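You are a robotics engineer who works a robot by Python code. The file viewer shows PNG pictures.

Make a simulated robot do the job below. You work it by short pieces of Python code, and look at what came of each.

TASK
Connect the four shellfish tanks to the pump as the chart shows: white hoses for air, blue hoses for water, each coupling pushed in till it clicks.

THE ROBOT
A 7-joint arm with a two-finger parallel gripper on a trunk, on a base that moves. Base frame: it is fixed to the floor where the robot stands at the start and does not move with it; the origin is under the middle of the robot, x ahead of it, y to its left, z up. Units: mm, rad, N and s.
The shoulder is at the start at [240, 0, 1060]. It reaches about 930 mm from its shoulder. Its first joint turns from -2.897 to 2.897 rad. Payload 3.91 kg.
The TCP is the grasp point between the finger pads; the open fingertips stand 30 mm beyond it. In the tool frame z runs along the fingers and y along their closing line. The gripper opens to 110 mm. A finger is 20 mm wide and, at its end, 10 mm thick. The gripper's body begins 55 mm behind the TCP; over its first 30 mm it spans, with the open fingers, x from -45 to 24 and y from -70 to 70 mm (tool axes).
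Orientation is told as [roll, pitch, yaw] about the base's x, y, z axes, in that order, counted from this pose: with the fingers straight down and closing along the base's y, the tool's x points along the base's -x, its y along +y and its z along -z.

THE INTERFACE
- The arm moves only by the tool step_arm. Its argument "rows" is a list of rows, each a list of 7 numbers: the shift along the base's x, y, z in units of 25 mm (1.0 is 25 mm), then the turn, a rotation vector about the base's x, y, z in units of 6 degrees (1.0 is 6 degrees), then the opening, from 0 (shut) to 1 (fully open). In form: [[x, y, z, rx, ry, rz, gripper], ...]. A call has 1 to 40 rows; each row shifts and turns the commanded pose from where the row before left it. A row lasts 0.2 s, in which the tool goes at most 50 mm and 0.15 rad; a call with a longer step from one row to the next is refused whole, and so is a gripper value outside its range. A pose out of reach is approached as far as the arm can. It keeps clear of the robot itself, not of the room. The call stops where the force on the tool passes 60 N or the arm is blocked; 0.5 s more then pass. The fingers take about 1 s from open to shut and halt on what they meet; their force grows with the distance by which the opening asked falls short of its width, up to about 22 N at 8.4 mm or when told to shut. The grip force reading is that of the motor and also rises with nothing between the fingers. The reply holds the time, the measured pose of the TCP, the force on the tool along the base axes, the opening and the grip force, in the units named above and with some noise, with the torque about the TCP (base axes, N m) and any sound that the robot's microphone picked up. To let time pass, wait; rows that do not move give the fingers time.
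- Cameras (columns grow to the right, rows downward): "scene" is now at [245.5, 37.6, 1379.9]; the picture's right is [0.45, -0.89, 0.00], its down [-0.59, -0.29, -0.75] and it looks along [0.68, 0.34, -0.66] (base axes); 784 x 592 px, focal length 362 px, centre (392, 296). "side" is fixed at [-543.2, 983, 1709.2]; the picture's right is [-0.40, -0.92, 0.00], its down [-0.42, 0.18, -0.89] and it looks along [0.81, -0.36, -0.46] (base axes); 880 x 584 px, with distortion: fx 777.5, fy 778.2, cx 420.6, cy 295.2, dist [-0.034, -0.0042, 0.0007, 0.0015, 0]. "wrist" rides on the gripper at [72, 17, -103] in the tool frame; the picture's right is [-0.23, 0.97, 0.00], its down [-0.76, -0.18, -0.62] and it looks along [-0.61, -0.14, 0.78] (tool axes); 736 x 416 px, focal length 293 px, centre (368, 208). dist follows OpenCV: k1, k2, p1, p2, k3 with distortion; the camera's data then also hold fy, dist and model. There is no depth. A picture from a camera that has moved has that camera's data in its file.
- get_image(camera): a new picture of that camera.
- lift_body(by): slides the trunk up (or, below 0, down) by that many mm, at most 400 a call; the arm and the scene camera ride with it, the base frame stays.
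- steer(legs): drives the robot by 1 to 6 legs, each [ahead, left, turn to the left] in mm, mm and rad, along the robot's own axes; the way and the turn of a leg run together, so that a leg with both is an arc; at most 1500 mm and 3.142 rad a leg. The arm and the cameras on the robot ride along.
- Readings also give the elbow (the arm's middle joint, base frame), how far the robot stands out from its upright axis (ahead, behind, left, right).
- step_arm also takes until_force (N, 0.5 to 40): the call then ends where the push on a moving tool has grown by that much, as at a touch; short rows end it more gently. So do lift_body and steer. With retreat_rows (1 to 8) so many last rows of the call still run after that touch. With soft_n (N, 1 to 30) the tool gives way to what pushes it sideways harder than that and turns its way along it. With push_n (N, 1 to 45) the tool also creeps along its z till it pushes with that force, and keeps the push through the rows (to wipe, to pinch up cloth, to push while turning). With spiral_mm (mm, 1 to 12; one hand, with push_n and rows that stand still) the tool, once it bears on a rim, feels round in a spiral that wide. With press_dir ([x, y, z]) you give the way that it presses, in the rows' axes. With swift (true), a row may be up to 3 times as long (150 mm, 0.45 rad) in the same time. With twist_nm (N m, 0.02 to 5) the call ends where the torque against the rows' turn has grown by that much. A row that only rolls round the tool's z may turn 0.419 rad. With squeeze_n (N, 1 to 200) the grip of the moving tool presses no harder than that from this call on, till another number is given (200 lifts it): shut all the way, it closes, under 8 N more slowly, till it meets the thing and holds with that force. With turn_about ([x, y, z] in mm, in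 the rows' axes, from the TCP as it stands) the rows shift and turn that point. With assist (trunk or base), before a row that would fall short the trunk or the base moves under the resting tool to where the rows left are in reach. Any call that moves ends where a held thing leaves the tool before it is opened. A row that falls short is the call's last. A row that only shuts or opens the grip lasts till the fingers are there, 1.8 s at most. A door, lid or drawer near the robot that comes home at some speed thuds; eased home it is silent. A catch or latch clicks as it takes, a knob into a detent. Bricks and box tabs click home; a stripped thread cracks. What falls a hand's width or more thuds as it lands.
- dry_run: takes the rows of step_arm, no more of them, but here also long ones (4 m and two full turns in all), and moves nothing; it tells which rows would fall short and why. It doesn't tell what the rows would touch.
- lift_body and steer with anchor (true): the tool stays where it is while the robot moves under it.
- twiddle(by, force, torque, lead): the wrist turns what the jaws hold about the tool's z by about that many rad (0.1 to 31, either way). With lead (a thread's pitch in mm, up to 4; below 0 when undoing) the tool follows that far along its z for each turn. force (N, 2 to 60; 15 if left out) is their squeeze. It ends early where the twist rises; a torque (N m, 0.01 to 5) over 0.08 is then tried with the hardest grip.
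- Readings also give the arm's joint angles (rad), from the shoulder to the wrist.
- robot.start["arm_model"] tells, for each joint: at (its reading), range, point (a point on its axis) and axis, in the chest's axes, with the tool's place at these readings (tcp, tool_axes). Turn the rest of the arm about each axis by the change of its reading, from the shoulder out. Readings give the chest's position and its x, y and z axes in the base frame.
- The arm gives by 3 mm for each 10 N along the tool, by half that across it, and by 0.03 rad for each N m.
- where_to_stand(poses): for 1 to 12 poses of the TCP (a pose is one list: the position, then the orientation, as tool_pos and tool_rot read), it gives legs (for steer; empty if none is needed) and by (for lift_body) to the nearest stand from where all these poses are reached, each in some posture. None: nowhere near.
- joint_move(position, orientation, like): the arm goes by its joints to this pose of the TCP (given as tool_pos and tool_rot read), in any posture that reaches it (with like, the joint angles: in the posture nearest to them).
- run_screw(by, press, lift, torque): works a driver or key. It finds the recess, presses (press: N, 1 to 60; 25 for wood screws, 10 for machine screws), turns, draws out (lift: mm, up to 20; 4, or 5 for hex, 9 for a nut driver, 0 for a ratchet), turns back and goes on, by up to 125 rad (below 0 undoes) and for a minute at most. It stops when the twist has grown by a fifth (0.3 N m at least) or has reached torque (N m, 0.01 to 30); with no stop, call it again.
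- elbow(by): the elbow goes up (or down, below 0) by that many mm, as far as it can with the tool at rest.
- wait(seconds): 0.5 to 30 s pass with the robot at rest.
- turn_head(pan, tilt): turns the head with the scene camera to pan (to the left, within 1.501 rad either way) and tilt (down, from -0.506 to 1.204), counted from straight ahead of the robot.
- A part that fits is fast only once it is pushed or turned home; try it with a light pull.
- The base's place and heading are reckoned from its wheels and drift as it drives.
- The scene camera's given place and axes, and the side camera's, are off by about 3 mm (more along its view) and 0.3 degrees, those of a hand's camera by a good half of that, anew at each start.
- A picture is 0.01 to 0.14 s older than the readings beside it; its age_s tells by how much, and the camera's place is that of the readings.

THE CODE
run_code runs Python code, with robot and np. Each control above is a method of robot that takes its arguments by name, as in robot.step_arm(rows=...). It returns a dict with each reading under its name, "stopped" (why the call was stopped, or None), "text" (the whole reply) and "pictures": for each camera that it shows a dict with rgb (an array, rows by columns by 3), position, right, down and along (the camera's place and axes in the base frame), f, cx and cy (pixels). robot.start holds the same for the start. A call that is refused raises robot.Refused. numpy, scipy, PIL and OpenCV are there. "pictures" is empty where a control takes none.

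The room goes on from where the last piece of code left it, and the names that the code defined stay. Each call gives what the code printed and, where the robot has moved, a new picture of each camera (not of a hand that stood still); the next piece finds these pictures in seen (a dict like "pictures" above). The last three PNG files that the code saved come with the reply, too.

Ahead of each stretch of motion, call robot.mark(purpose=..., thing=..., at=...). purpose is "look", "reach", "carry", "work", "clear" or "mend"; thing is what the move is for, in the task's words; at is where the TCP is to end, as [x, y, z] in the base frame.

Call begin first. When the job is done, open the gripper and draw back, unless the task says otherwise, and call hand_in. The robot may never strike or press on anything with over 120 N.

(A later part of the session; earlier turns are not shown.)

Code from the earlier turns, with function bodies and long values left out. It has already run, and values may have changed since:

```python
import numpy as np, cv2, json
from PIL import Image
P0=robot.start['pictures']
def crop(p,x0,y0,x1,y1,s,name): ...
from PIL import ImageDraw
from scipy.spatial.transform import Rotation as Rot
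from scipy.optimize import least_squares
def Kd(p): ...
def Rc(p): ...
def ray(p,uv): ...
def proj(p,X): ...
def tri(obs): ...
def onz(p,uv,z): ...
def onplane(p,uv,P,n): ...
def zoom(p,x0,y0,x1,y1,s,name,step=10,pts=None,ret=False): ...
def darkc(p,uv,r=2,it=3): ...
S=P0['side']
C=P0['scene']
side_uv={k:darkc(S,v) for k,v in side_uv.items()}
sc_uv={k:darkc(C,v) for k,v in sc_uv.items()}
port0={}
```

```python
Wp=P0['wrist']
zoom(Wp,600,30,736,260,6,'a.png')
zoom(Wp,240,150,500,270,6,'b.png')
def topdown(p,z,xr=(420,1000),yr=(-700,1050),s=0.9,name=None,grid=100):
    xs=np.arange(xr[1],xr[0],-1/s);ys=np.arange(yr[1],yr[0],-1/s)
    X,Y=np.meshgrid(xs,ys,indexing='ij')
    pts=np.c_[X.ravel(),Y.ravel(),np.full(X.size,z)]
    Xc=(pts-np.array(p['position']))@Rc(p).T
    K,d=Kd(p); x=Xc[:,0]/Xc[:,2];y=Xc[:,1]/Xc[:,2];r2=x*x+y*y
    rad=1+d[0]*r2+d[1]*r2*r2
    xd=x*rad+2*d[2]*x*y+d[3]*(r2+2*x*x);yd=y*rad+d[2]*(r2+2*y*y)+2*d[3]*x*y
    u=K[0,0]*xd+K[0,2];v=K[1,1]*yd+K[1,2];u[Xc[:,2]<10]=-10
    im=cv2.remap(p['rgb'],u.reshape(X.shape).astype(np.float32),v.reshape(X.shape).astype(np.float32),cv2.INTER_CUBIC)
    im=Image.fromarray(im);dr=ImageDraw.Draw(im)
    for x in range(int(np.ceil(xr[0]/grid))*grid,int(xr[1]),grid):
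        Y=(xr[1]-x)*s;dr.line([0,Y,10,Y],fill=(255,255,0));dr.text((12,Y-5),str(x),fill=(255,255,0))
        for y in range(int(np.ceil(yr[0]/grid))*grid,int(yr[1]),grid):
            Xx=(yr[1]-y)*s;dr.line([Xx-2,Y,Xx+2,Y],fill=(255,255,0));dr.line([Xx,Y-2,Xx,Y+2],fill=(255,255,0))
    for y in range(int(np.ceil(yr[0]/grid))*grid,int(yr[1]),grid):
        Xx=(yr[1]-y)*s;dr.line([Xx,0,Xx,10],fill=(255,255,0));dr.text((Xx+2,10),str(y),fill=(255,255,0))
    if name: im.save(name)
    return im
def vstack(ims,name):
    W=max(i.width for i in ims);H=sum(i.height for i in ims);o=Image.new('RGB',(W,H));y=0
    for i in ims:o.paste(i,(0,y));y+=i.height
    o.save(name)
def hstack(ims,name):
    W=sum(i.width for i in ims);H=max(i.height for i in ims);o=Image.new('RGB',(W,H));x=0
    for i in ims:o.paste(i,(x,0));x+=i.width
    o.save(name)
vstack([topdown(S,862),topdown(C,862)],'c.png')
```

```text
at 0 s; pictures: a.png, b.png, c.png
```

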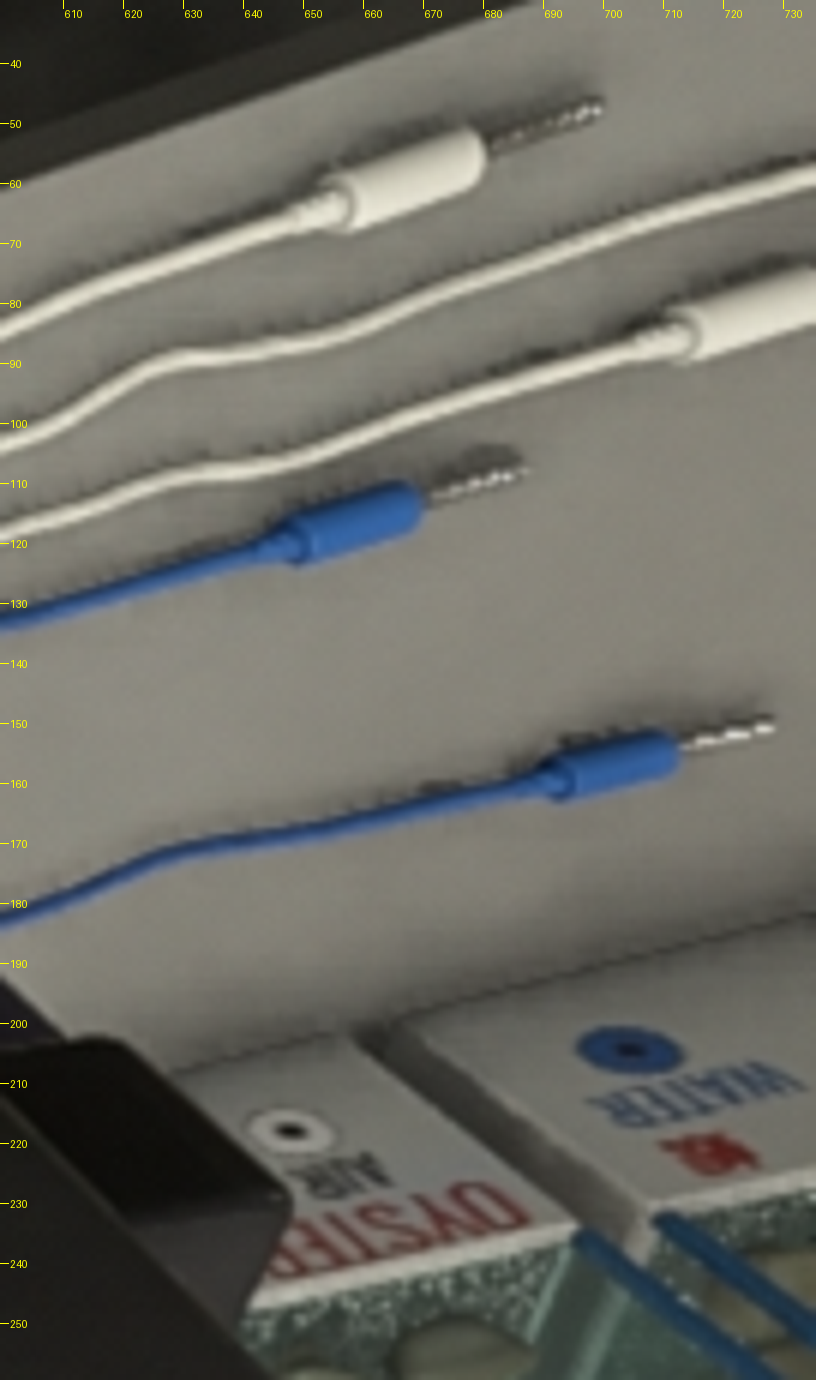

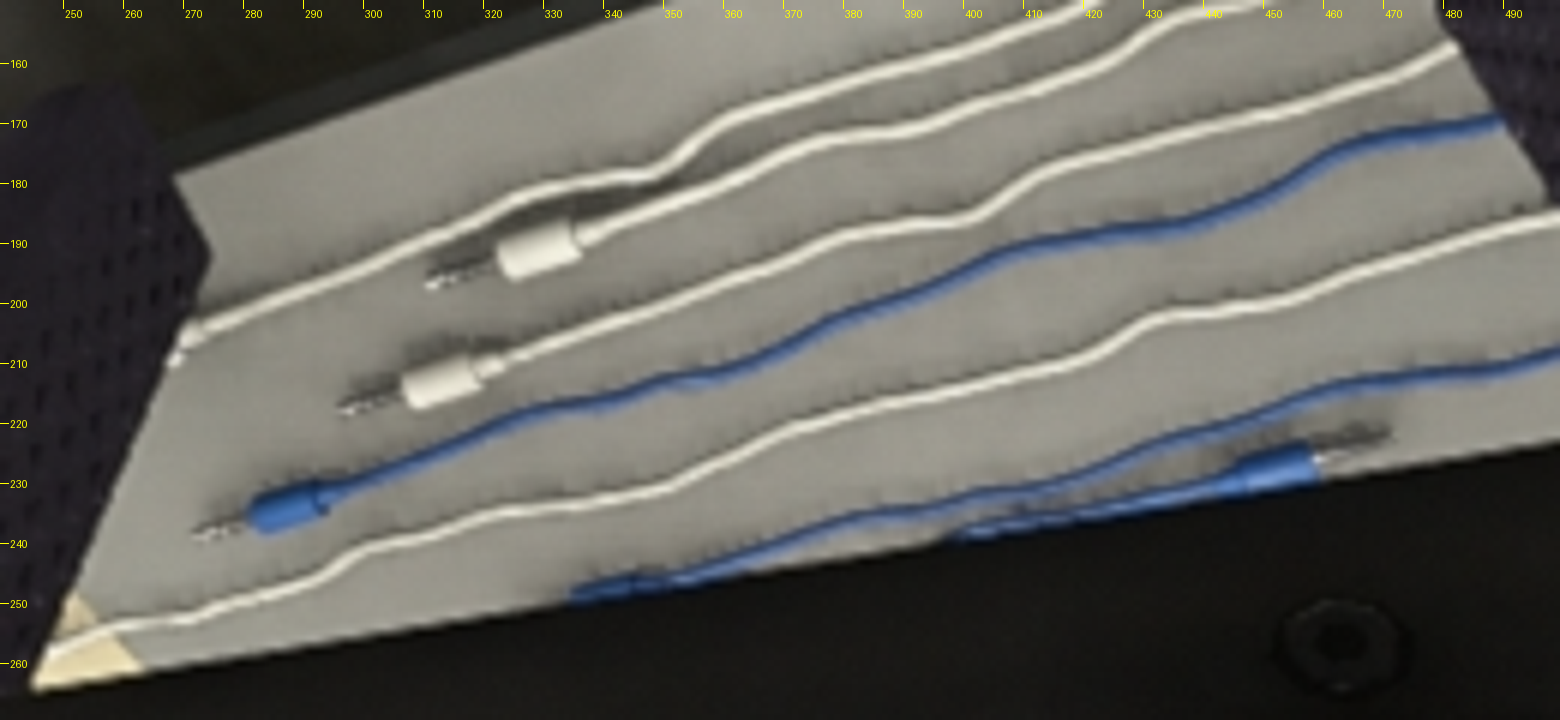

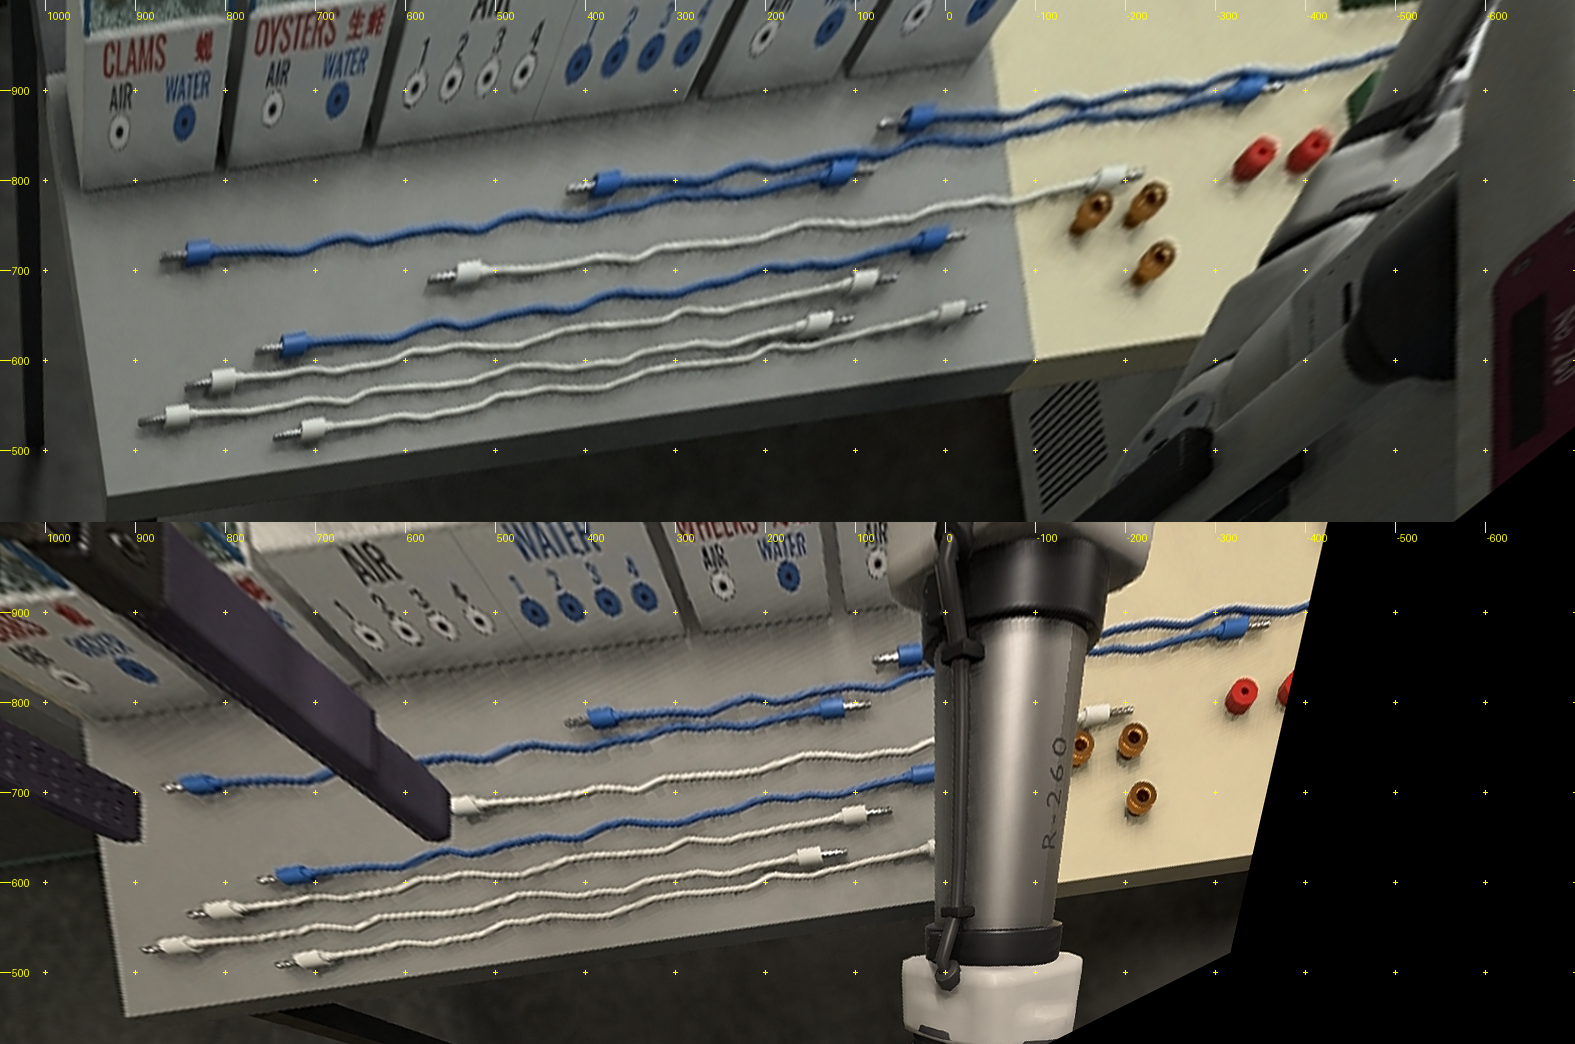

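```python
sP={'B1L':(226.5,400.5),'B4L':(295.3,416.3),'WbL':(258,439),'WcL':(233.7,460),'WdL':(321.5,442.5),'B2L':(428.3,334),'B1R':(528,308.5),'B3L':(545.5,290.7),'B2R':(659,260.8),'WaR':(634.5,286),'B4R':(583.5,313.8),'WbR':(566.5,330),'WcR':(558.5,344.8),'WdR':(612,328.3)}
cP={'B1L':(194.5,251.3),'B4L':(191,285.7),'WbL':(152,285.3),'WcL':(121,289),'WdL':(160,314),'B2L':(362,284.4),'B1R':(473.3,318.4),'WbR':(467.4,362.9),'WcR':(432.4,371.5),'B2R':(728.8,364.3)}
wP={'WdL':(667.5,59.3),'B4L':(659,116.5),'B1L':(701.5,157),'WcR':(329.3,191),'WbR':(312.8,213.3),'B4R':(286.5,234),'B2L':(452,227.5)}
w_uv={'CW':darkc(Wp,(704.3,204.3)),'OA':darkc(Wp,(648,218))}
def adj(p,d):
    q=dict(p);R=Rot.from_rotvec(d[3:]).as_matrix()
    q['position']=np.array(p['position'])+d[:3]
    for k in('right','down','along'):q[k]=R@np.array(p[k])
    return q
pn=list(sP);on=list(side_uv)
def unpack(x):
    cams=[adj(S,x[0:6]),adj(C,x[6:12]),adj(Wp,x[12:18])]
    zp,zo,psi,d0=x[18:22]
    pl={k:np.r_[x[22+2*i:24+2*i],zp] for i,k in enumerate(pn)}
    n=np.array([np.cos(psi),np.sin(psi),0]);t=np.array([-np.sin(psi),np.cos(psi),0])
    po={k:n*d0+t*x[22+2*len(pn)+i]+np.array([0,0,zo]) for i,k in enumerate(on)}
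    return cams,pl,po
def res(x):
    cams,pl,po=unpack(x);r=[]
    for c,a,b in zip(cams,(sP,cP,wP),(side_uv,sc_uv,w_uv)):
        r+=list(((proj(c,[pl[k] for k in a])-np.array(list(a.values())))/0.5).ravel())
        r+=list(((proj(c,[po[k] for k in b])-np.array(list(b.values())))/0.25).ravel())
    r+=list(x[0:3]/3)+list(x[3:6]/.005)+list(x[6:9]/3)+list(x[9:12]/.005)+list(x[12:15]/1.8)+list(x[15:18]/.003)
    return np.array(r)
x0=np.r_[np.zeros(18),862,895,.139,912,np.ravel([onz(S,sP[k],862)[:2] for k in pn]),[onz(S,side_uv[k],895)@np.array([-.138,.99,0]) for k in on]]
sol=least_squares(res,x0,x_scale='jac');cams,pl0,po0=unpack(sol.x)
print(np.sqrt((sol.fun**2).mean()));print(np.round(sol.x[:22],4).tolist())
cov=np.linalg.inv(sol.jac.T@sol.jac);print(np.sqrt(np.diag(cov))[18:22].tolist())
for k in pl0:print(k,pl0[k])
for i,k in enumerate(on):print(k,po0[k],round(sol.x[22+2*len(pn)+i],1))
dS=sol.x[0:6];dC=sol.x[6:12]
S1,C1,W1=cams
# plug dims from wrist & side
zp=sol.x[18]
print('pin tip, front, back', onz(W1,(700,47.3),zp),onz(W1,(679,55),zp),onz(W1,(656,63.5),zp),onz(W1,(648,66),zp))
print(onz(S1,(209,469),zp),onz(S1,(226,463),zp),onz(S1,(241,457.5),zp))
```

```text
0.45204726462549083
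[0.9778, 0.2036, -0.8962, 0.0018, 0.0029, -0.003, -2.2875, -3.2002, 0.5962, 0.0011, -0.0021, -0.0007, 0.4715, 1.0789, 0.1082, 0.0015, -0.0013, 0.0025, 863.3721, 892.8892, 0.1409, 913.8418]
[2.506674887950341, 2.623716541548193, 0.002694099100881653, 3.201843869926202]
B1L [709.4 828.8 863.4]
B4L [607.8 724.1 863.4]
WbL [569.4 802.4 863.4]
WcL [529.9 853.4 863.4]
WdL [514.4 703.8 863.4]
B2L [782.3 378.6 863.4]
B1R [791.6 122.2 863.4]
B3L [854.1  37.4 863.4]
B2R [ 880.2 -323.1  863.4]
WaR [ 787.9 -173.9  863.4]
B4R [719.2  20.2 863.4]
WbR [674.4  97.  863.4]
WcR [628.3 147.  863.4]
WdR [639.6   1.2 863.4]
CA [792.8 918.2 892.9] 797.8
CW [802.6 848.9 892.9] 727.8
OA [815.9 755.3 892.9] 633.2
OW [825.7 686.2 892.9] 563.5
A1 [837.4 603.7 892.9] 480.1
A2 [842.8 565.2 892.9] 441.3
A3 [848.3 526.9 892.9] 402.6
A4 [853.7 488.5 892.9] 363.8
W1 [861.9 430.4 892.9] 305.1
W2 [867.4 392.  892.9] 266.4
W3 [872.9 353.1 892.9] 227.0
W4 [878.4 314.6 892.9] 188.1
KA [890.  232.4 892.9] 105.1
KW [899.8 163.4 892.9] 35.5
MA [913.1  69.8 892.9] -59.1
MW [922.9   0.6 892.9] -129.0
pin tip, front, back [507.5 743.1 863.4] [511.9 717.8 863.4] [517.  689.3 863.4] [518.1 679.  863.4]
[522.7 896.  863.4] [526.7 866.9 863.4] [530.9 840.6 863.4]
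at 0 s; pictures: none, as the robot has not moved
```

```python
R0=np.diag([-1.,1.,-1.])
def Rtool(rot): return Rot.from_euler('xyz',rot).as_matrix()@R0
def t2b(st,pts): return np.array(st['tool_pos'])+np.atleast_2d(pts)@Rtool(st['tool_rot']).T
def b2t(st,pts): return (np.atleast_2d(pts)-np.array(st['tool_pos']))@Rtool(st['tool_rot'])
st0=robot.start
tp=[[sx*10,sy*55,30] for sx in(-1,1) for sy in(-1,1)]+[[sx*10,sy*65,30] for sx in(-1,1) for sy in(-1,1)]+[[x,sy*70,z] for x in(-45,24) for sy in(-1,1) for z in(-55,-85)]
zoom(S1,530,70,670,270,6,'a.png',pts=proj(S1,t2b(st0,tp)))
zoom(C1,20,0,300,310,4,'b.png',pts=proj(C1,t2b(st0,tp)))
zoom(Wp,0,0,736,416,2,'c.png',step=20,pts=proj(Wp,t2b(st0,tp[:8])))
```

```text
at 0 s; pictures: a.png, b.png, c.png
```

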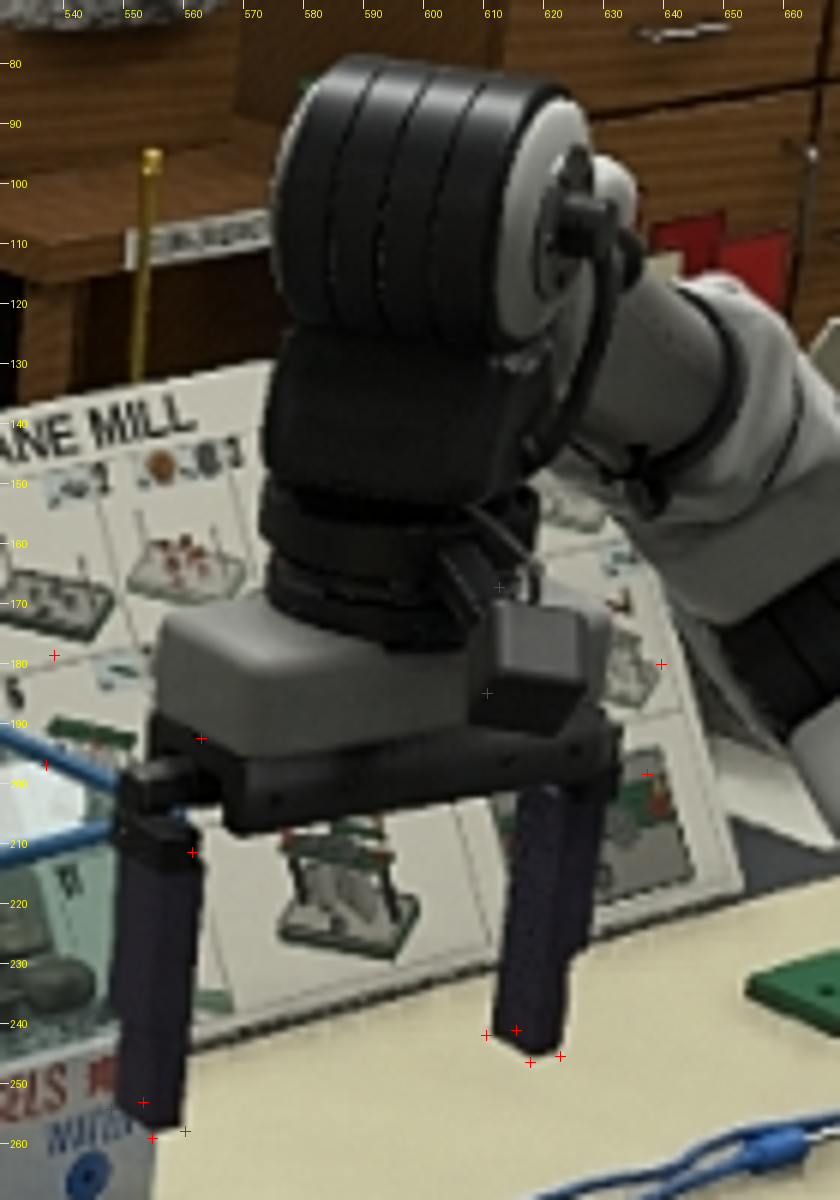

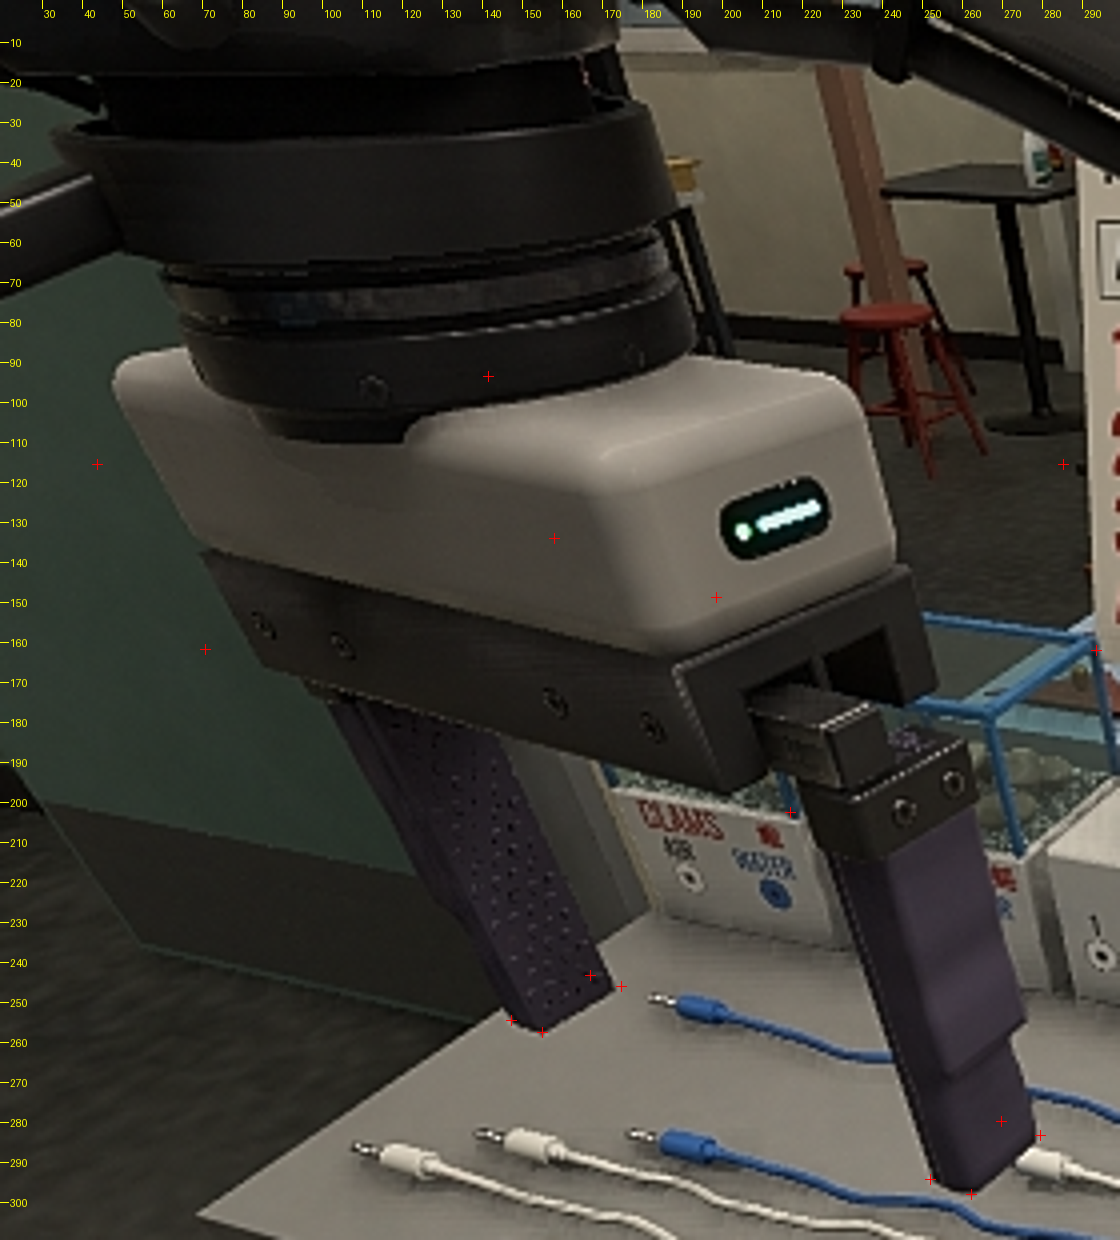

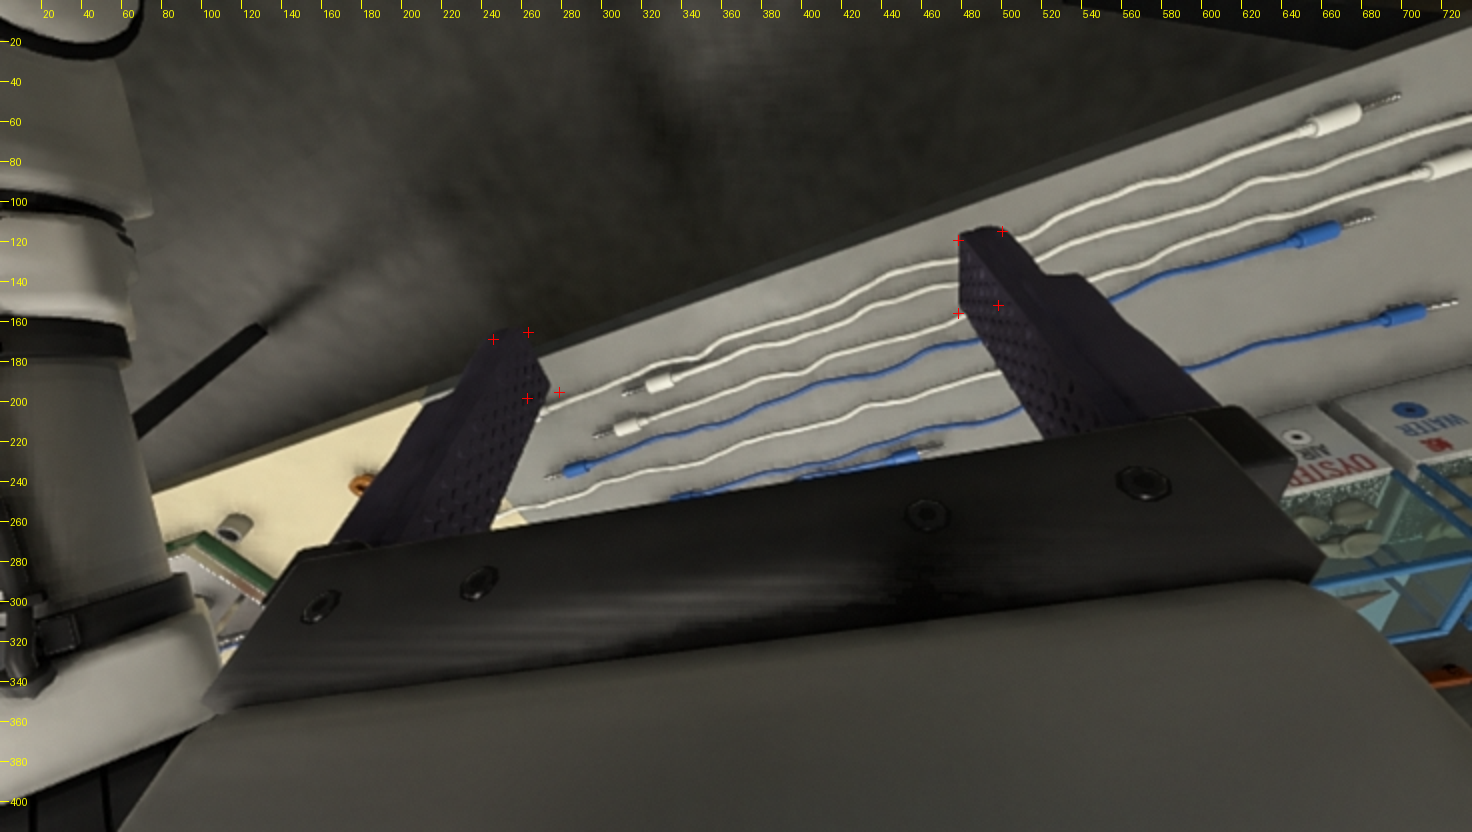

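```python
for nm,a,b in [('rail +x -y',(199,197.5),(148,274)),('rail +x +y',(86,165.5),(597,209)),('rail top -y',(187,165.5),(101,351)),('rail top +y',(69,137.5),(663,279))]:
    X,r=tri([(C1,a),(W1,b)]);print(nm,b2t(st0,X),r)
Pn=t2b(st0,[0,-55,0])[0]
for uv in [(254,171),(247,140.5),(232,95),(275.5,255),(264,199)]:
    print(uv,b2t(st0,onplane(C1,uv,Pn,np.array([0,1.,0]))))
am=robot.start['arm_model']
QA=np.array(am['at']);QR=np.array(am['range']);AP=np.array(am['point']);AX=np.array(am['axis']);AX/=np.linalg.norm(AX,axis=1)[:,None]
def fk(q):
    R=np.eye(3);t=np.zeros(3);pts=[]
    for i in range(7):
        Ri=Rot.from_rotvec(AX[i]*(q[i]-QA[i])).as_matrix()
        pts.append(R@AP[i]+t)
        t=t+R@(AP[i]-Ri@AP[i]);R=R@Ri
    return R@np.array(am['tcp'])+t, R@np.array(am['tool_axes']).T, np.array(pts)
print(fk(QA)[0],fk(np.zeros(7)))
```

```text
rail +x -y [[ 24.6 -55.3 -54.2]] [array([-0.6,  1.7]), array([-0.2,  4.1])]
rail +x +y [[ 21.7  58.2 -53.4]] [array([-0.2,  0.4]), array([0.1, 1.5])]
rail top -y [[ 23.7 -55.  -73.6]] [array([-0. ,  0.2]), array([-0.1,  0.6])]
rail top +y [[ 22.4  57.5 -72.8]] [array([ 0. , -0.1]), array([-0.2, -0.5])]
(254, 171) [[-21.8 -55.  -54.4]]
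(247, 140.5) [[-22.4 -55.1 -73.9]]
(232, 95) [[ -19.8  -55.1 -100.2]]
(275.5, 255) [[-22.1 -55.   13.5]]
(264, 199) [[-24.5 -55.  -33.1]]
[252.9 278.1 170.8] (array([  99.9,   -0.1, -925. ]), array([[-1.,  0., -0.],
       [ 0.,  1., -0.],
       [ 0., -0., -1.]]), array([[ 100. ,    0. ,  100. ],
       [ 100. ,    0. ,    0. ],
       [ 100. ,    0. , -108. ],
       [ 135.2,    0. , -360. ],
       [ 100. ,   -0.1, -475.3],
       [  99.9,   -0. , -720. ],
       [  99.9,   -0.1, -790. ]]))
at 0 s; pictures: none, as the robot has not moved
```

```python
from scipy.interpolate import CubicSpline, PchipInterpolator
TH=np.radians(25)
PAN=dict(psi=0.1409,d0=913.8)
def nvec(): return np.array([np.cos(PAN['psi']),np.sin(PAN['psi']),0])
def tvec(): return np.array([-np.sin(PAN['psi']),np.cos(PAN['psi']),0])
def ds2b(d,s,z): return nvec()*(PAN['d0']-d)+tvec()*s+np.array([0,0,z])
def b2ds(X): X=np.array(X); return np.array([PAN['d0']-X@nvec(),X@tvec(),X[2]])
def Rof(psi,th=TH,roll=0): return Rot.from_euler('z',psi).as_matrix()@Rot.from_euler('x',roll).as_matrix()@Rot.from_euler('y',-th).as_matrix()@R0
def ang_of(R):
    # heading, tilt, roll  (R = Rz Rx Ry(-th) R0)
    a=Rot.from_matrix(R@R0).as_euler('ZXY');return np.array([a[0],-a[2],a[1]])
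GZ=27.0   # finger centre line meets coupling axis this far beyond TCP
def tcp_for(G,R): return np.array(G)-R@np.array([0,0,GZ])
ST=robot.start
def cur(): return np.array(ST['tool_pos'],float),Rtool(ST['tool_rot'])
def mkrows(poses,grips,p0=None,R_0=None):
    if p0 is None:p0,R_0=cur()
    rows=[]
    for (p,R),g in zip(poses,grips):
        rows.append([*((p-p0)/25),*(Rot.from_matrix(R@R_0.T).as_rotvec()/np.radians(6)),float(np.clip(g,0,1))]);p0,R_0=p,R
    return [[float(v) for v in r] for r in rows]
PS={k:float(sol.x[22+2*len(pn)+i]) for i,k in enumerate(on)}
ZP=863.4;ZO=892.9
WaL=onz(S1,(379.7,372),ZP);print('WaL',WaL,b2ds(WaL))
def gp(G,psi,dz=0): R=Rof(psi);return (tcp_for(np.array(G)+[0,0,dz],R),R)
L=PAN['psi']+np.pi/2;Rr=PAN['psi']-np.pi/2;F=PAN['psi']
def ip(k,d=16,dz=0): return gp(ds2b(d,PS[k],ZO+dz),F)
seqs={'a':[gp(WaL,L,60),gp(WaL,L),gp(WaL,L,60),ip('A3',60),ip('A3'),ip('A3',60,50),gp(pl0['B1R'],Rr,60),gp(pl0['B1R'],Rr),ip('W1',60),ip('W1')],
'b':[gp(WaL,L,60),ip('A3',60),gp(pl0['B2L'],L),ip('W2'),gp(pl0['B3L'],L),ip('W4'),gp(ds2b(70,-480,ZP),Rr)],
'c':[gp(WaL,L,60),ip('A3',60),gp(ds2b(70,-480,ZP),Rr),ip('KW'),gp(pl0['WdR'],Rr),ip('KA'),gp(pl0['WcR'],Rr),ip('A2')]}
for k,sq in seqs.items():
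    try: print(k,robot.dry_run(rows=mkrows(sq,[.3]*len(sq)))['text'])
    except robot.Refused as e: print(k,e)
zoom(S1,350,355,410,390,12,'a.png',pts=proj(S1,WaL))
```

```text
WaL [682.9 529.6 863.4] [163.3 428.5 863.4]
a would fall short: row 1, 2, 3, 4 (row 1: joint 7 at its end (1 is at the shoulder); short by 77.0 mm and 0.279 rad; another posture of the arm reaches the last pose; with assist the robot looks for a place from which the rows are in reach)
b would fall short: row 1, 2, 3, 4, 5, 6 (row 1: joint 7 at its end (1 is at the shoulder); short by 77.0 mm and 0.279 rad; another posture of the arm reaches the last pose; with assist the robot looks for a place from which the rows are in reach)
c would fall short: row 1, 2, 8 (row 1: joint 7 at its end (1 is at the shoulder); short by 77.0 mm and 0.279 rad; no clear posture reaches the last pose from here; it does with the base 71.0 mm ahead and 71.0 to the left; it does with the tool turned by [0.384, -0.314, 0.157] rad about the base axes; with assist the robot looks for a place from which the rows are in reach)
at 0 s; pictures: scene, wrist, side, a.png
```

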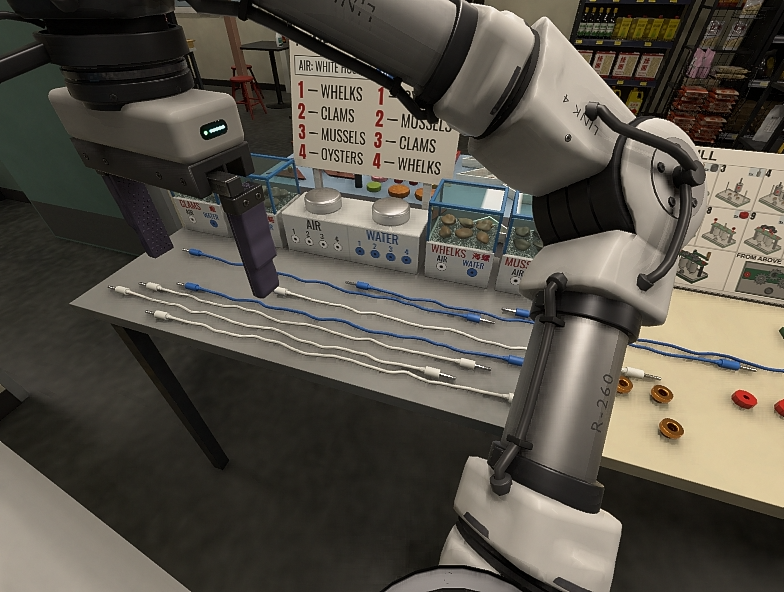

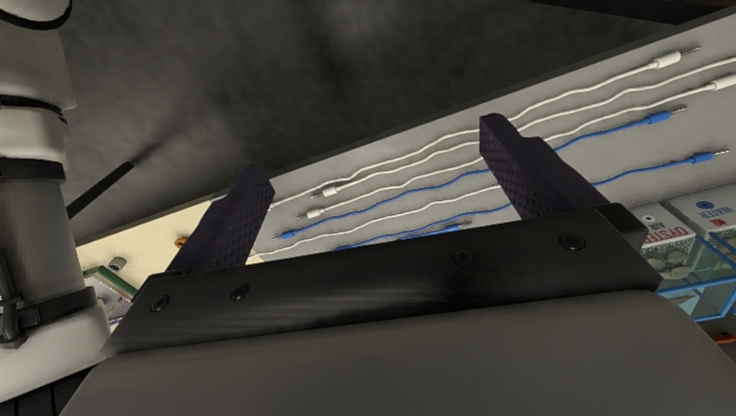

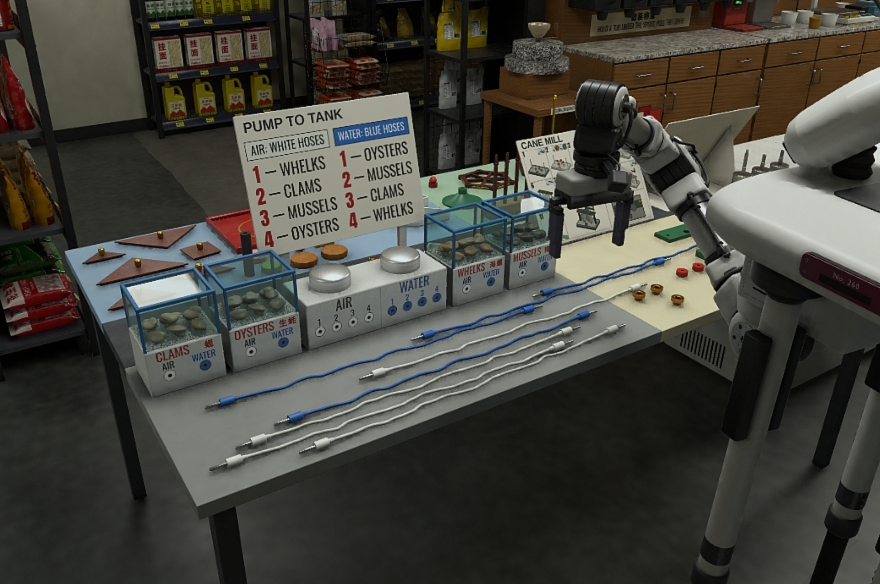

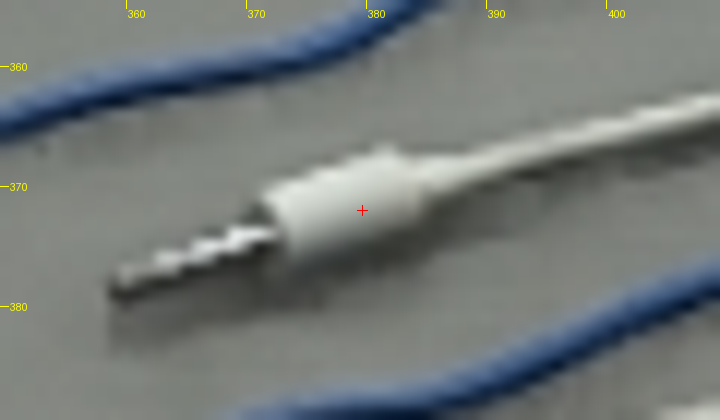

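```python
def fkJ(q):
    R=np.eye(3);t=np.zeros(3);pts=[];ax=[]
    for i in range(7):
        a=AX[i];th=q[i]-QA[i];K=np.array([[0,-a[2],a[1]],[a[2],0,-a[0]],[-a[1],a[0],0]])
        Ri=np.eye(3)+np.sin(th)*K+(1-np.cos(th))*K@K
        pts.append(R@AP[i]+t);ax.append(R@a)
        t=t+R@(AP[i]-Ri@AP[i]);R=R@Ri
    p=R@np.array(am['tcp'])+t;pts=np.array(pts);ax=np.array(ax)
    J=np.vstack([np.cross(ax,p-pts).T,ax.T*200])
    return p,R@np.array(am['tool_axes']).T,pts,J
def ik(p,R,q0,fix=2,it=60):
    q=np.array(q0,float);idx=[i for i in range(7) if i!=fix]
    for _ in range(it):
        pp,RR,pts,J=fkJ(q);e=np.r_[p-pp,200*Rot.from_matrix(R@RR.T).as_rotvec()]
        if np.linalg.norm(e)<.05:break
        Jr=J[:,idx];dq=Jr.T@np.linalg.solve(Jr@Jr.T+25*np.eye(6),e)
        q[idx]+=dq*min(1,.4/np.abs(dq).max())
    return q,np.linalg.norm(e),pts
def chestpose(bx,by,h,z): 
    Rb=Rot.from_euler('z',h).as_matrix();return np.array([bx,by,0])+Rb@np.array([140,0,z]),Rb
def tab(keys,ch,q3s,seedf):
    c,Rb=ch
    for nm,(p,R) in keys.items():
        s=''
        for q3 in q3s:
            q,e,pts=ik(Rb.T@(p-c),Rb.T@R,seedf(q3,Rb.T@(p-c)))
            q=(q+np.pi)%(2*np.pi)-np.pi
            m=np.minimum(q-QR[:,0],QR[:,1]-q)
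            s+=f" | {' '.join('%5.2f'%v for v in q)} m{m.min():5.2f} ez{pts[3][2]+c[2]:5.0f}{'' if e<1 else ' X'}"
        print('%-5s'%nm,s)
keys={'WaL':gp(WaL,L),'A3':ip('A3'),'B1R':gp(pl0['B1R'],Rr),'W1':ip('W1'),'B2L':gp(pl0['B2L'],L),'B3L':gp(pl0['B3L'],L),'B3R':gp(ds2b(70,-480,ZP),Rr),'KW':ip('KW'),'MW':ip('MW'),'WdR':gp(pl0['WdR'],Rr),'WcR':gp(pl0['WcR'],Rr)}
ch=chestpose(0,0,0,1160)
print('elbow right');tab(keys,ch,[-1.57,-2.1],lambda q3,p:[-np.arctan2(p[1],p[0]-100)+.6,1.5,q3,1.2,1.6,-1.2,0])
print('elbow left');tab(keys,ch,[1.57,2.1],lambda q3,p:[-np.arctan2(p[1],p[0]-100)-.6,1.5,q3,1.2,-1.6,-1.2,0])
```

```text
elbow right
WaL    | -0.15  1.40 -1.57  1.20  1.58 -1.10 -0.40 m 0.76 ez 1101 | -0.25  1.75 -2.10  1.20  2.19 -0.77 -0.54 m 0.42 ez 1205
A3     | -0.54  1.49 -1.57  0.52  1.17 -1.25  0.99 m 0.49 ez 1130 | -0.58  1.62 -2.10  0.52  1.69 -1.11  1.02 m 0.47 ez 1161
B1R    |  0.34  1.37 -1.57  1.44  1.12 -1.90  2.49 m 0.11 ez 1089 |  0.23  1.81 -2.10  1.44  1.65 -1.46  2.57 m 0.36 ez 1227
W1     | -0.16  1.47 -1.57  1.05  1.09 -1.32  1.13 m 0.69 ez 1124 | -0.24  1.76 -2.10  1.05  1.59 -1.03  1.20 m 0.41 ez 1210
B2L    |  0.15  1.40 -1.57  1.23  1.69 -1.17 -0.70 m 0.76 ez 1099 |  0.06  1.75 -2.10  1.23  2.31 -0.84 -0.87 m 0.41 ez 1208
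B3L    |  0.69  1.41 -1.57  1.18  1.83 -1.37 -1.27 m 0.64 ez 1101 |  0.60  1.74 -2.10  1.18  2.43 -1.07 -1.47 m 0.42 ez 1204
B3R    |  0.71  1.44 -1.57  0.66  1.06 -1.40  1.44 m 0.61 ez 1113 |  0.66  1.61 -2.10  0.66  1.58 -1.22  1.49 m 0.47 ez 1157
KW     |  0.50  1.43 -1.57  1.53  1.09 -1.29  0.93 m 0.71 ez 1110 |  0.38  1.90 -2.10  1.53  1.53 -0.83  1.07 m 0.27 ez 1258
MW     |  0.79  1.43 -1.57  1.51  1.18 -1.20  0.63 m 0.73 ez 1111 |  0.66  1.89 -2.10  1.51  1.65 -0.74  0.72 m 0.27 ez 1256
WdR    |  0.86  1.11 -1.57  2.14  0.93 -2.19  2.55 m-0.18 ez 1000 |  0.64  1.99 -2.10  2.14  1.53 -1.33  2.85 m 0.15 ez 1289
WcR    |  0.44  1.22 -1.57  1.98  1.15 -2.13  2.91 m-0.13 ez 1035 |  0.25  1.95 -2.10  1.98  1.70 -1.39  3.02 m-0.02 ez 1276
elbow left
WaL    | -1.36  1.41  1.57  1.20 -0.98 -1.51 -1.58 m 0.50 ez 1101 | -1.27  1.75  2.10  1.20 -1.48 -1.17 -1.70 m 0.42 ez 1205
A3     | -1.06  1.49  1.57  0.52 -1.71 -1.10  0.45 m 0.49 ez 1130 | -1.03  1.62  2.10  0.52 -2.28 -0.97  0.52 m 0.47 ez 1161
B1R    | -1.12  1.37  1.57  1.44 -1.77 -1.36  1.15 m 0.65 ez 1089 | -1.00  1.81  2.10  1.44 -2.40 -0.96  1.39 m 0.36 ez 1228
W1     | -1.21  1.47  1.57  1.05 -1.49 -1.09  0.02 m 0.69 ez 1124 | -1.13  1.76  2.10  1.05 -2.06 -0.79  0.10 m 0.41 ez 1210
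B2L    | -1.09  1.40  1.57  1.23 -0.99 -1.64 -1.85 m 0.37 ez 1099 | -0.99  1.75  2.10  1.23 -1.51 -1.29 -1.97 m 0.41 ez 1208
B3L    | -0.50  1.41  1.57  1.18 -1.12 -1.83 -2.37 m 0.18 ez 1101 | -0.41  1.74  2.10  1.18 -1.65 -1.49 -2.43 m 0.42 ez 1204
B3R    |  0.05  1.44  1.57  0.66 -1.80 -1.15  0.80 m 0.62 ez 1113 |  0.10  1.61  2.10  0.66 -2.38 -1.00  0.90 m 0.47 ez 1157
KW     | -1.03  1.43  1.57  1.53 -1.16 -1.22 -0.69 m 0.73 ez 1110 | -0.91  1.90  2.10  1.53 -1.62 -0.75 -0.79 m 0.27 ez 1258
MW     | -0.73  1.43  1.57  1.51 -1.08 -1.30 -0.97 m 0.70 ez 1111 | -0.61  1.89  2.10  1.51 -1.53 -0.85 -1.11 m 0.27 ez 1256
WdR    | -1.36  1.11  1.57  2.14 -1.46 -1.47  0.68 m 0.43 ez 1001 | -1.14  1.99  2.10  2.14 -2.11 -0.59  0.90 m 0.18 ez 1289
WcR    | -1.59  1.22  1.57  1.98 -1.63 -1.49  1.06 m 0.51 ez 1036 | -1.40  1.95  2.10  1.98 -2.29 -0.79  1.37 m 0.22 ez 1276
at 0 s; pictures: none, as the robot has not moved
```

```python
c,Rb=chestpose(0,0,0,1160)
p1,R1=gp(WaL+np.array([0,-25,0]),L,130)
q1,e,pts=ik(p1-c,R1,[-.2,1.7,-2.0,1.2,2.1,-.8,-.5]);print(np.round(q1,2).tolist(),e,p1)
for a in np.linspace(0,1,11):
    q=QA*(1-a)+q1*a;p,R,pts,J=fkJ(q);print(round(a,1),p+c,b2ds(p+c),'elbow',pts[3]+c,'z',np.round(R[:,2],2).tolist())
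```

```text
[-0.14, 1.97, -2.0, 1.31, 2.3, -0.9, -0.52] 0.002365723875353756 [ 684.5  493.3 1017.9]
0.0 [ 392.9  278.1 1330.8] [ 485.7  220.2 1330.8] elbow [ 541.3   -1.2 1360.2] z [-0.0, -0.0, -1.0]
0.1 [ 335.7  314.5 1330. ] [ 537.2  264.2 1330. ] elbow [ 545.5    8.  1353.6] z [-0.44, 0.02, -0.9]
0.2 [ 298.4  358.5 1362.7] [ 568.   313.1 1362.7] elbow [ 549.4   17.  1346.6] z [-0.79, 0.1, -0.61]
0.3 [ 301.   417.7 1410. ] [ 557.2  371.3 1410. ] elbow [ 553.1   25.8 1339.4] z [-0.94, 0.27, -0.23]
0.4 [ 350.4  488.3 1444.5] [ 498.3  434.2 1444.5] elbow [ 556.4   34.3 1332. ] z [-0.85, 0.51, 0.1]
0.5 [ 437.4  556.6 1441.9] [ 402.5  489.6 1441.9] elbow [ 559.5   42.5 1324.3] z [-0.58, 0.77, 0.26]
0.6 [ 539.8  604.9 1391.9] [ 294.4  523.1 1391.9] elbow [ 562.2   50.4 1316.5] z [-0.23, 0.95, 0.2]
0.7 [ 630.9  620.2 1301.5] [ 202.   525.4 1301.5] elbow [ 564.6   58.  1308.7] z [0.07, 1.0, -0.05]
0.8 [ 689.1  599.6 1192.1] [ 147.3  496.9 1192.1] elbow [ 566.8   65.2 1300.8] z [0.22, 0.89, -0.4]
0.9 [ 705.2  552.  1090.1] [ 138.1  447.5 1090.1] elbow [ 568.6   72.1 1292.9] z [0.17, 0.67, -0.72]
1.0 [ 684.5  493.3 1017.9] [ 166.8  392.3 1017.9] elbow [ 570.2   78.6 1285.1] z [-0.06, 0.42, -0.91]
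at 0 s; pictures: none, as the robot has not moved
```

```python
LOG=[]
def keep(r,show=True):
    global ST
    ST=r;LOG.append(r)
    if show:
        print('t',r['t'],'stop',r['stopped'],'pos',r['tool_pos'],'ang',np.round(np.degrees(ang_of(Rtool(r['tool_rot']))),1).tolist(),'F',r['ft_force'],'w',r['gripper_width'],'gf',r['grasp_force'],'q',np.round(r['joint angles'],2).tolist(),'elbow',r['elbow'])
        for ln in r['text'].split('\n'):
            if any(w in ln.lower() for w in('sound','click','thud','short','felt','touch','heard')):print('   >>',ln)
    return r
def rpy(R): return Rot.from_matrix(R@R0).as_euler('xyz').tolist()
robot.mark(purpose='reach',thing='white hose coupling',at=p1.tolist())
keep(robot.lift_body(by=100))
r=keep(robot.joint_move(position=p1.tolist(),orientation=rpy(R1),like=q1.tolist()))
print(r['text'])
```

```text
t 1.8 stop None pos [393.4, 277.6, 1330.0] ang [-0.1, -0.2, -0.1] F [-0.3, 0.1, 0.2] w 110.1 gf 0.1 q [0.09, 2.09, -0.84, 1.84, -0.79, 2.01, -1.0] elbow [541.4, -3.0, 1361.2]
t 7.1 stop None pos [684.0, 493.3, 1017.5] ang [97.9, 24.8, 0.1] F [0.5, -0.3, -0.9] w 110.1 gf 0.1 q [-0.11, 1.89, -1.89, 1.31, 2.16, -0.96, -0.46] elbow [578.6, 70.9, 1264.0]
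t: 7.1
tool_pos: [684.0, 493.3, 1017.5]
tool_rot: [0.001, -0.433, 1.708]
ft_force: [0.5, -0.3, -0.9]
wrist_torque: [0.0, 0.04, -0.02]
gripper_width: 110.1
grasp_force: 0.1
joint angles: [-0.11, 1.894, -1.888, 1.314, 2.164, -0.963, -0.457]
elbow: [578.6, 70.9, 1264.0]
trunk travel left (down, up): [-675.0, 7.0]
robot x, y, heading: [-0.2, -5.8, -0.005]
stands out: [759.0, 340.0, 523.0, 340.0]
chest position: [141.2, 0.1, 1161.7]
chest axes: [[1.0, 0.0, -0.0001], [0.0, 1.0, 0.0001], [0.0001, -0.0001, 1.0]]
head pan, tilt: [0.463, 0.716]
at 7 s; pictures: scene, wrist, side
```

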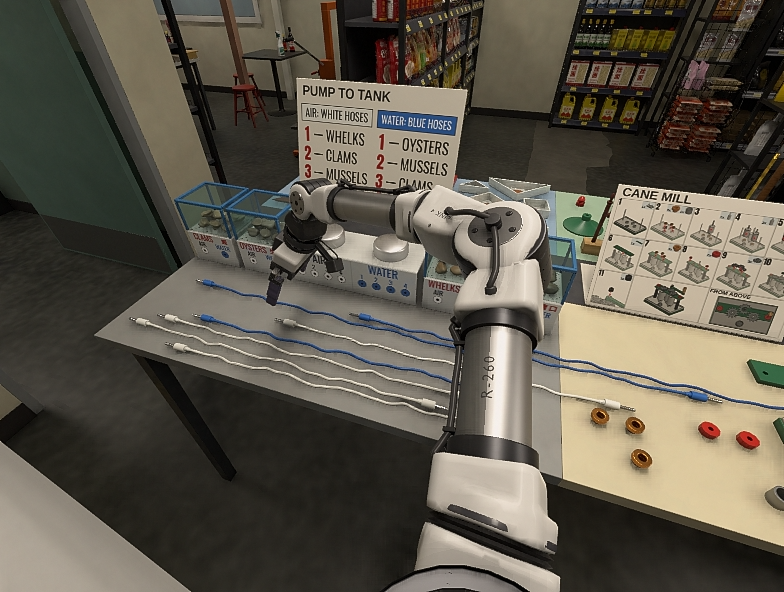

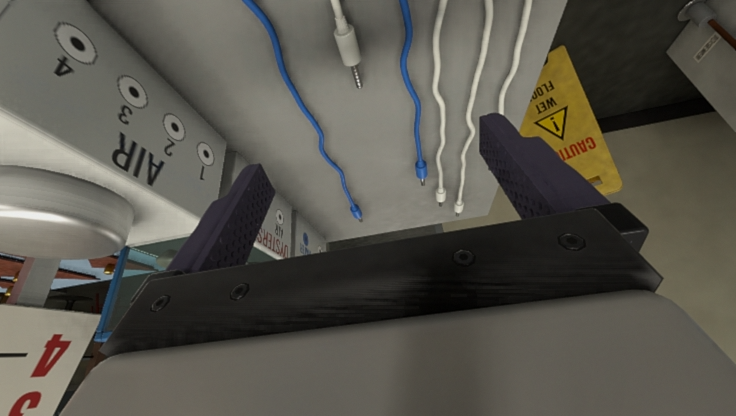

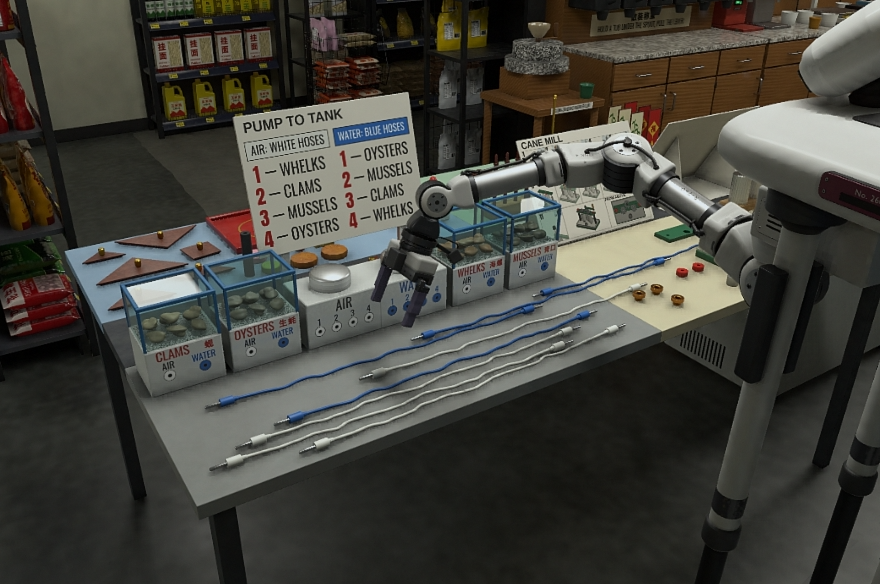

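```python
W2=seen['wrist'];C2=seen['scene']
print({k:v for k,v in W2.items() if k!='rgb'})
zoom(W2,315,0,385,100,10,'a.png',pts=proj(W2,[WaL,WaL+tvec()*13.5,WaL+tvec()*41.5,WaL-tvec()*13.5]))
zoom(W2,40,10,320,260,4.5,'b.png',pts=proj(W2,[po0[k] for k in('A1','A2','A3','A4','OA','CW')]))
```

```text
{'position': array([ 681.6,  381.8, 1082. ]), 'right': array([-1. ,  0.1,  0.1]), 'down': array([0.1, 0.4, 0.9]), 'along': array([ 0. ,  0.9, -0.5]), 'f': 293.3, 'cx': 368.0, 'cy': 208.0, 'age_s': 0.027}
at 7 s; pictures: a.png, b.png
```

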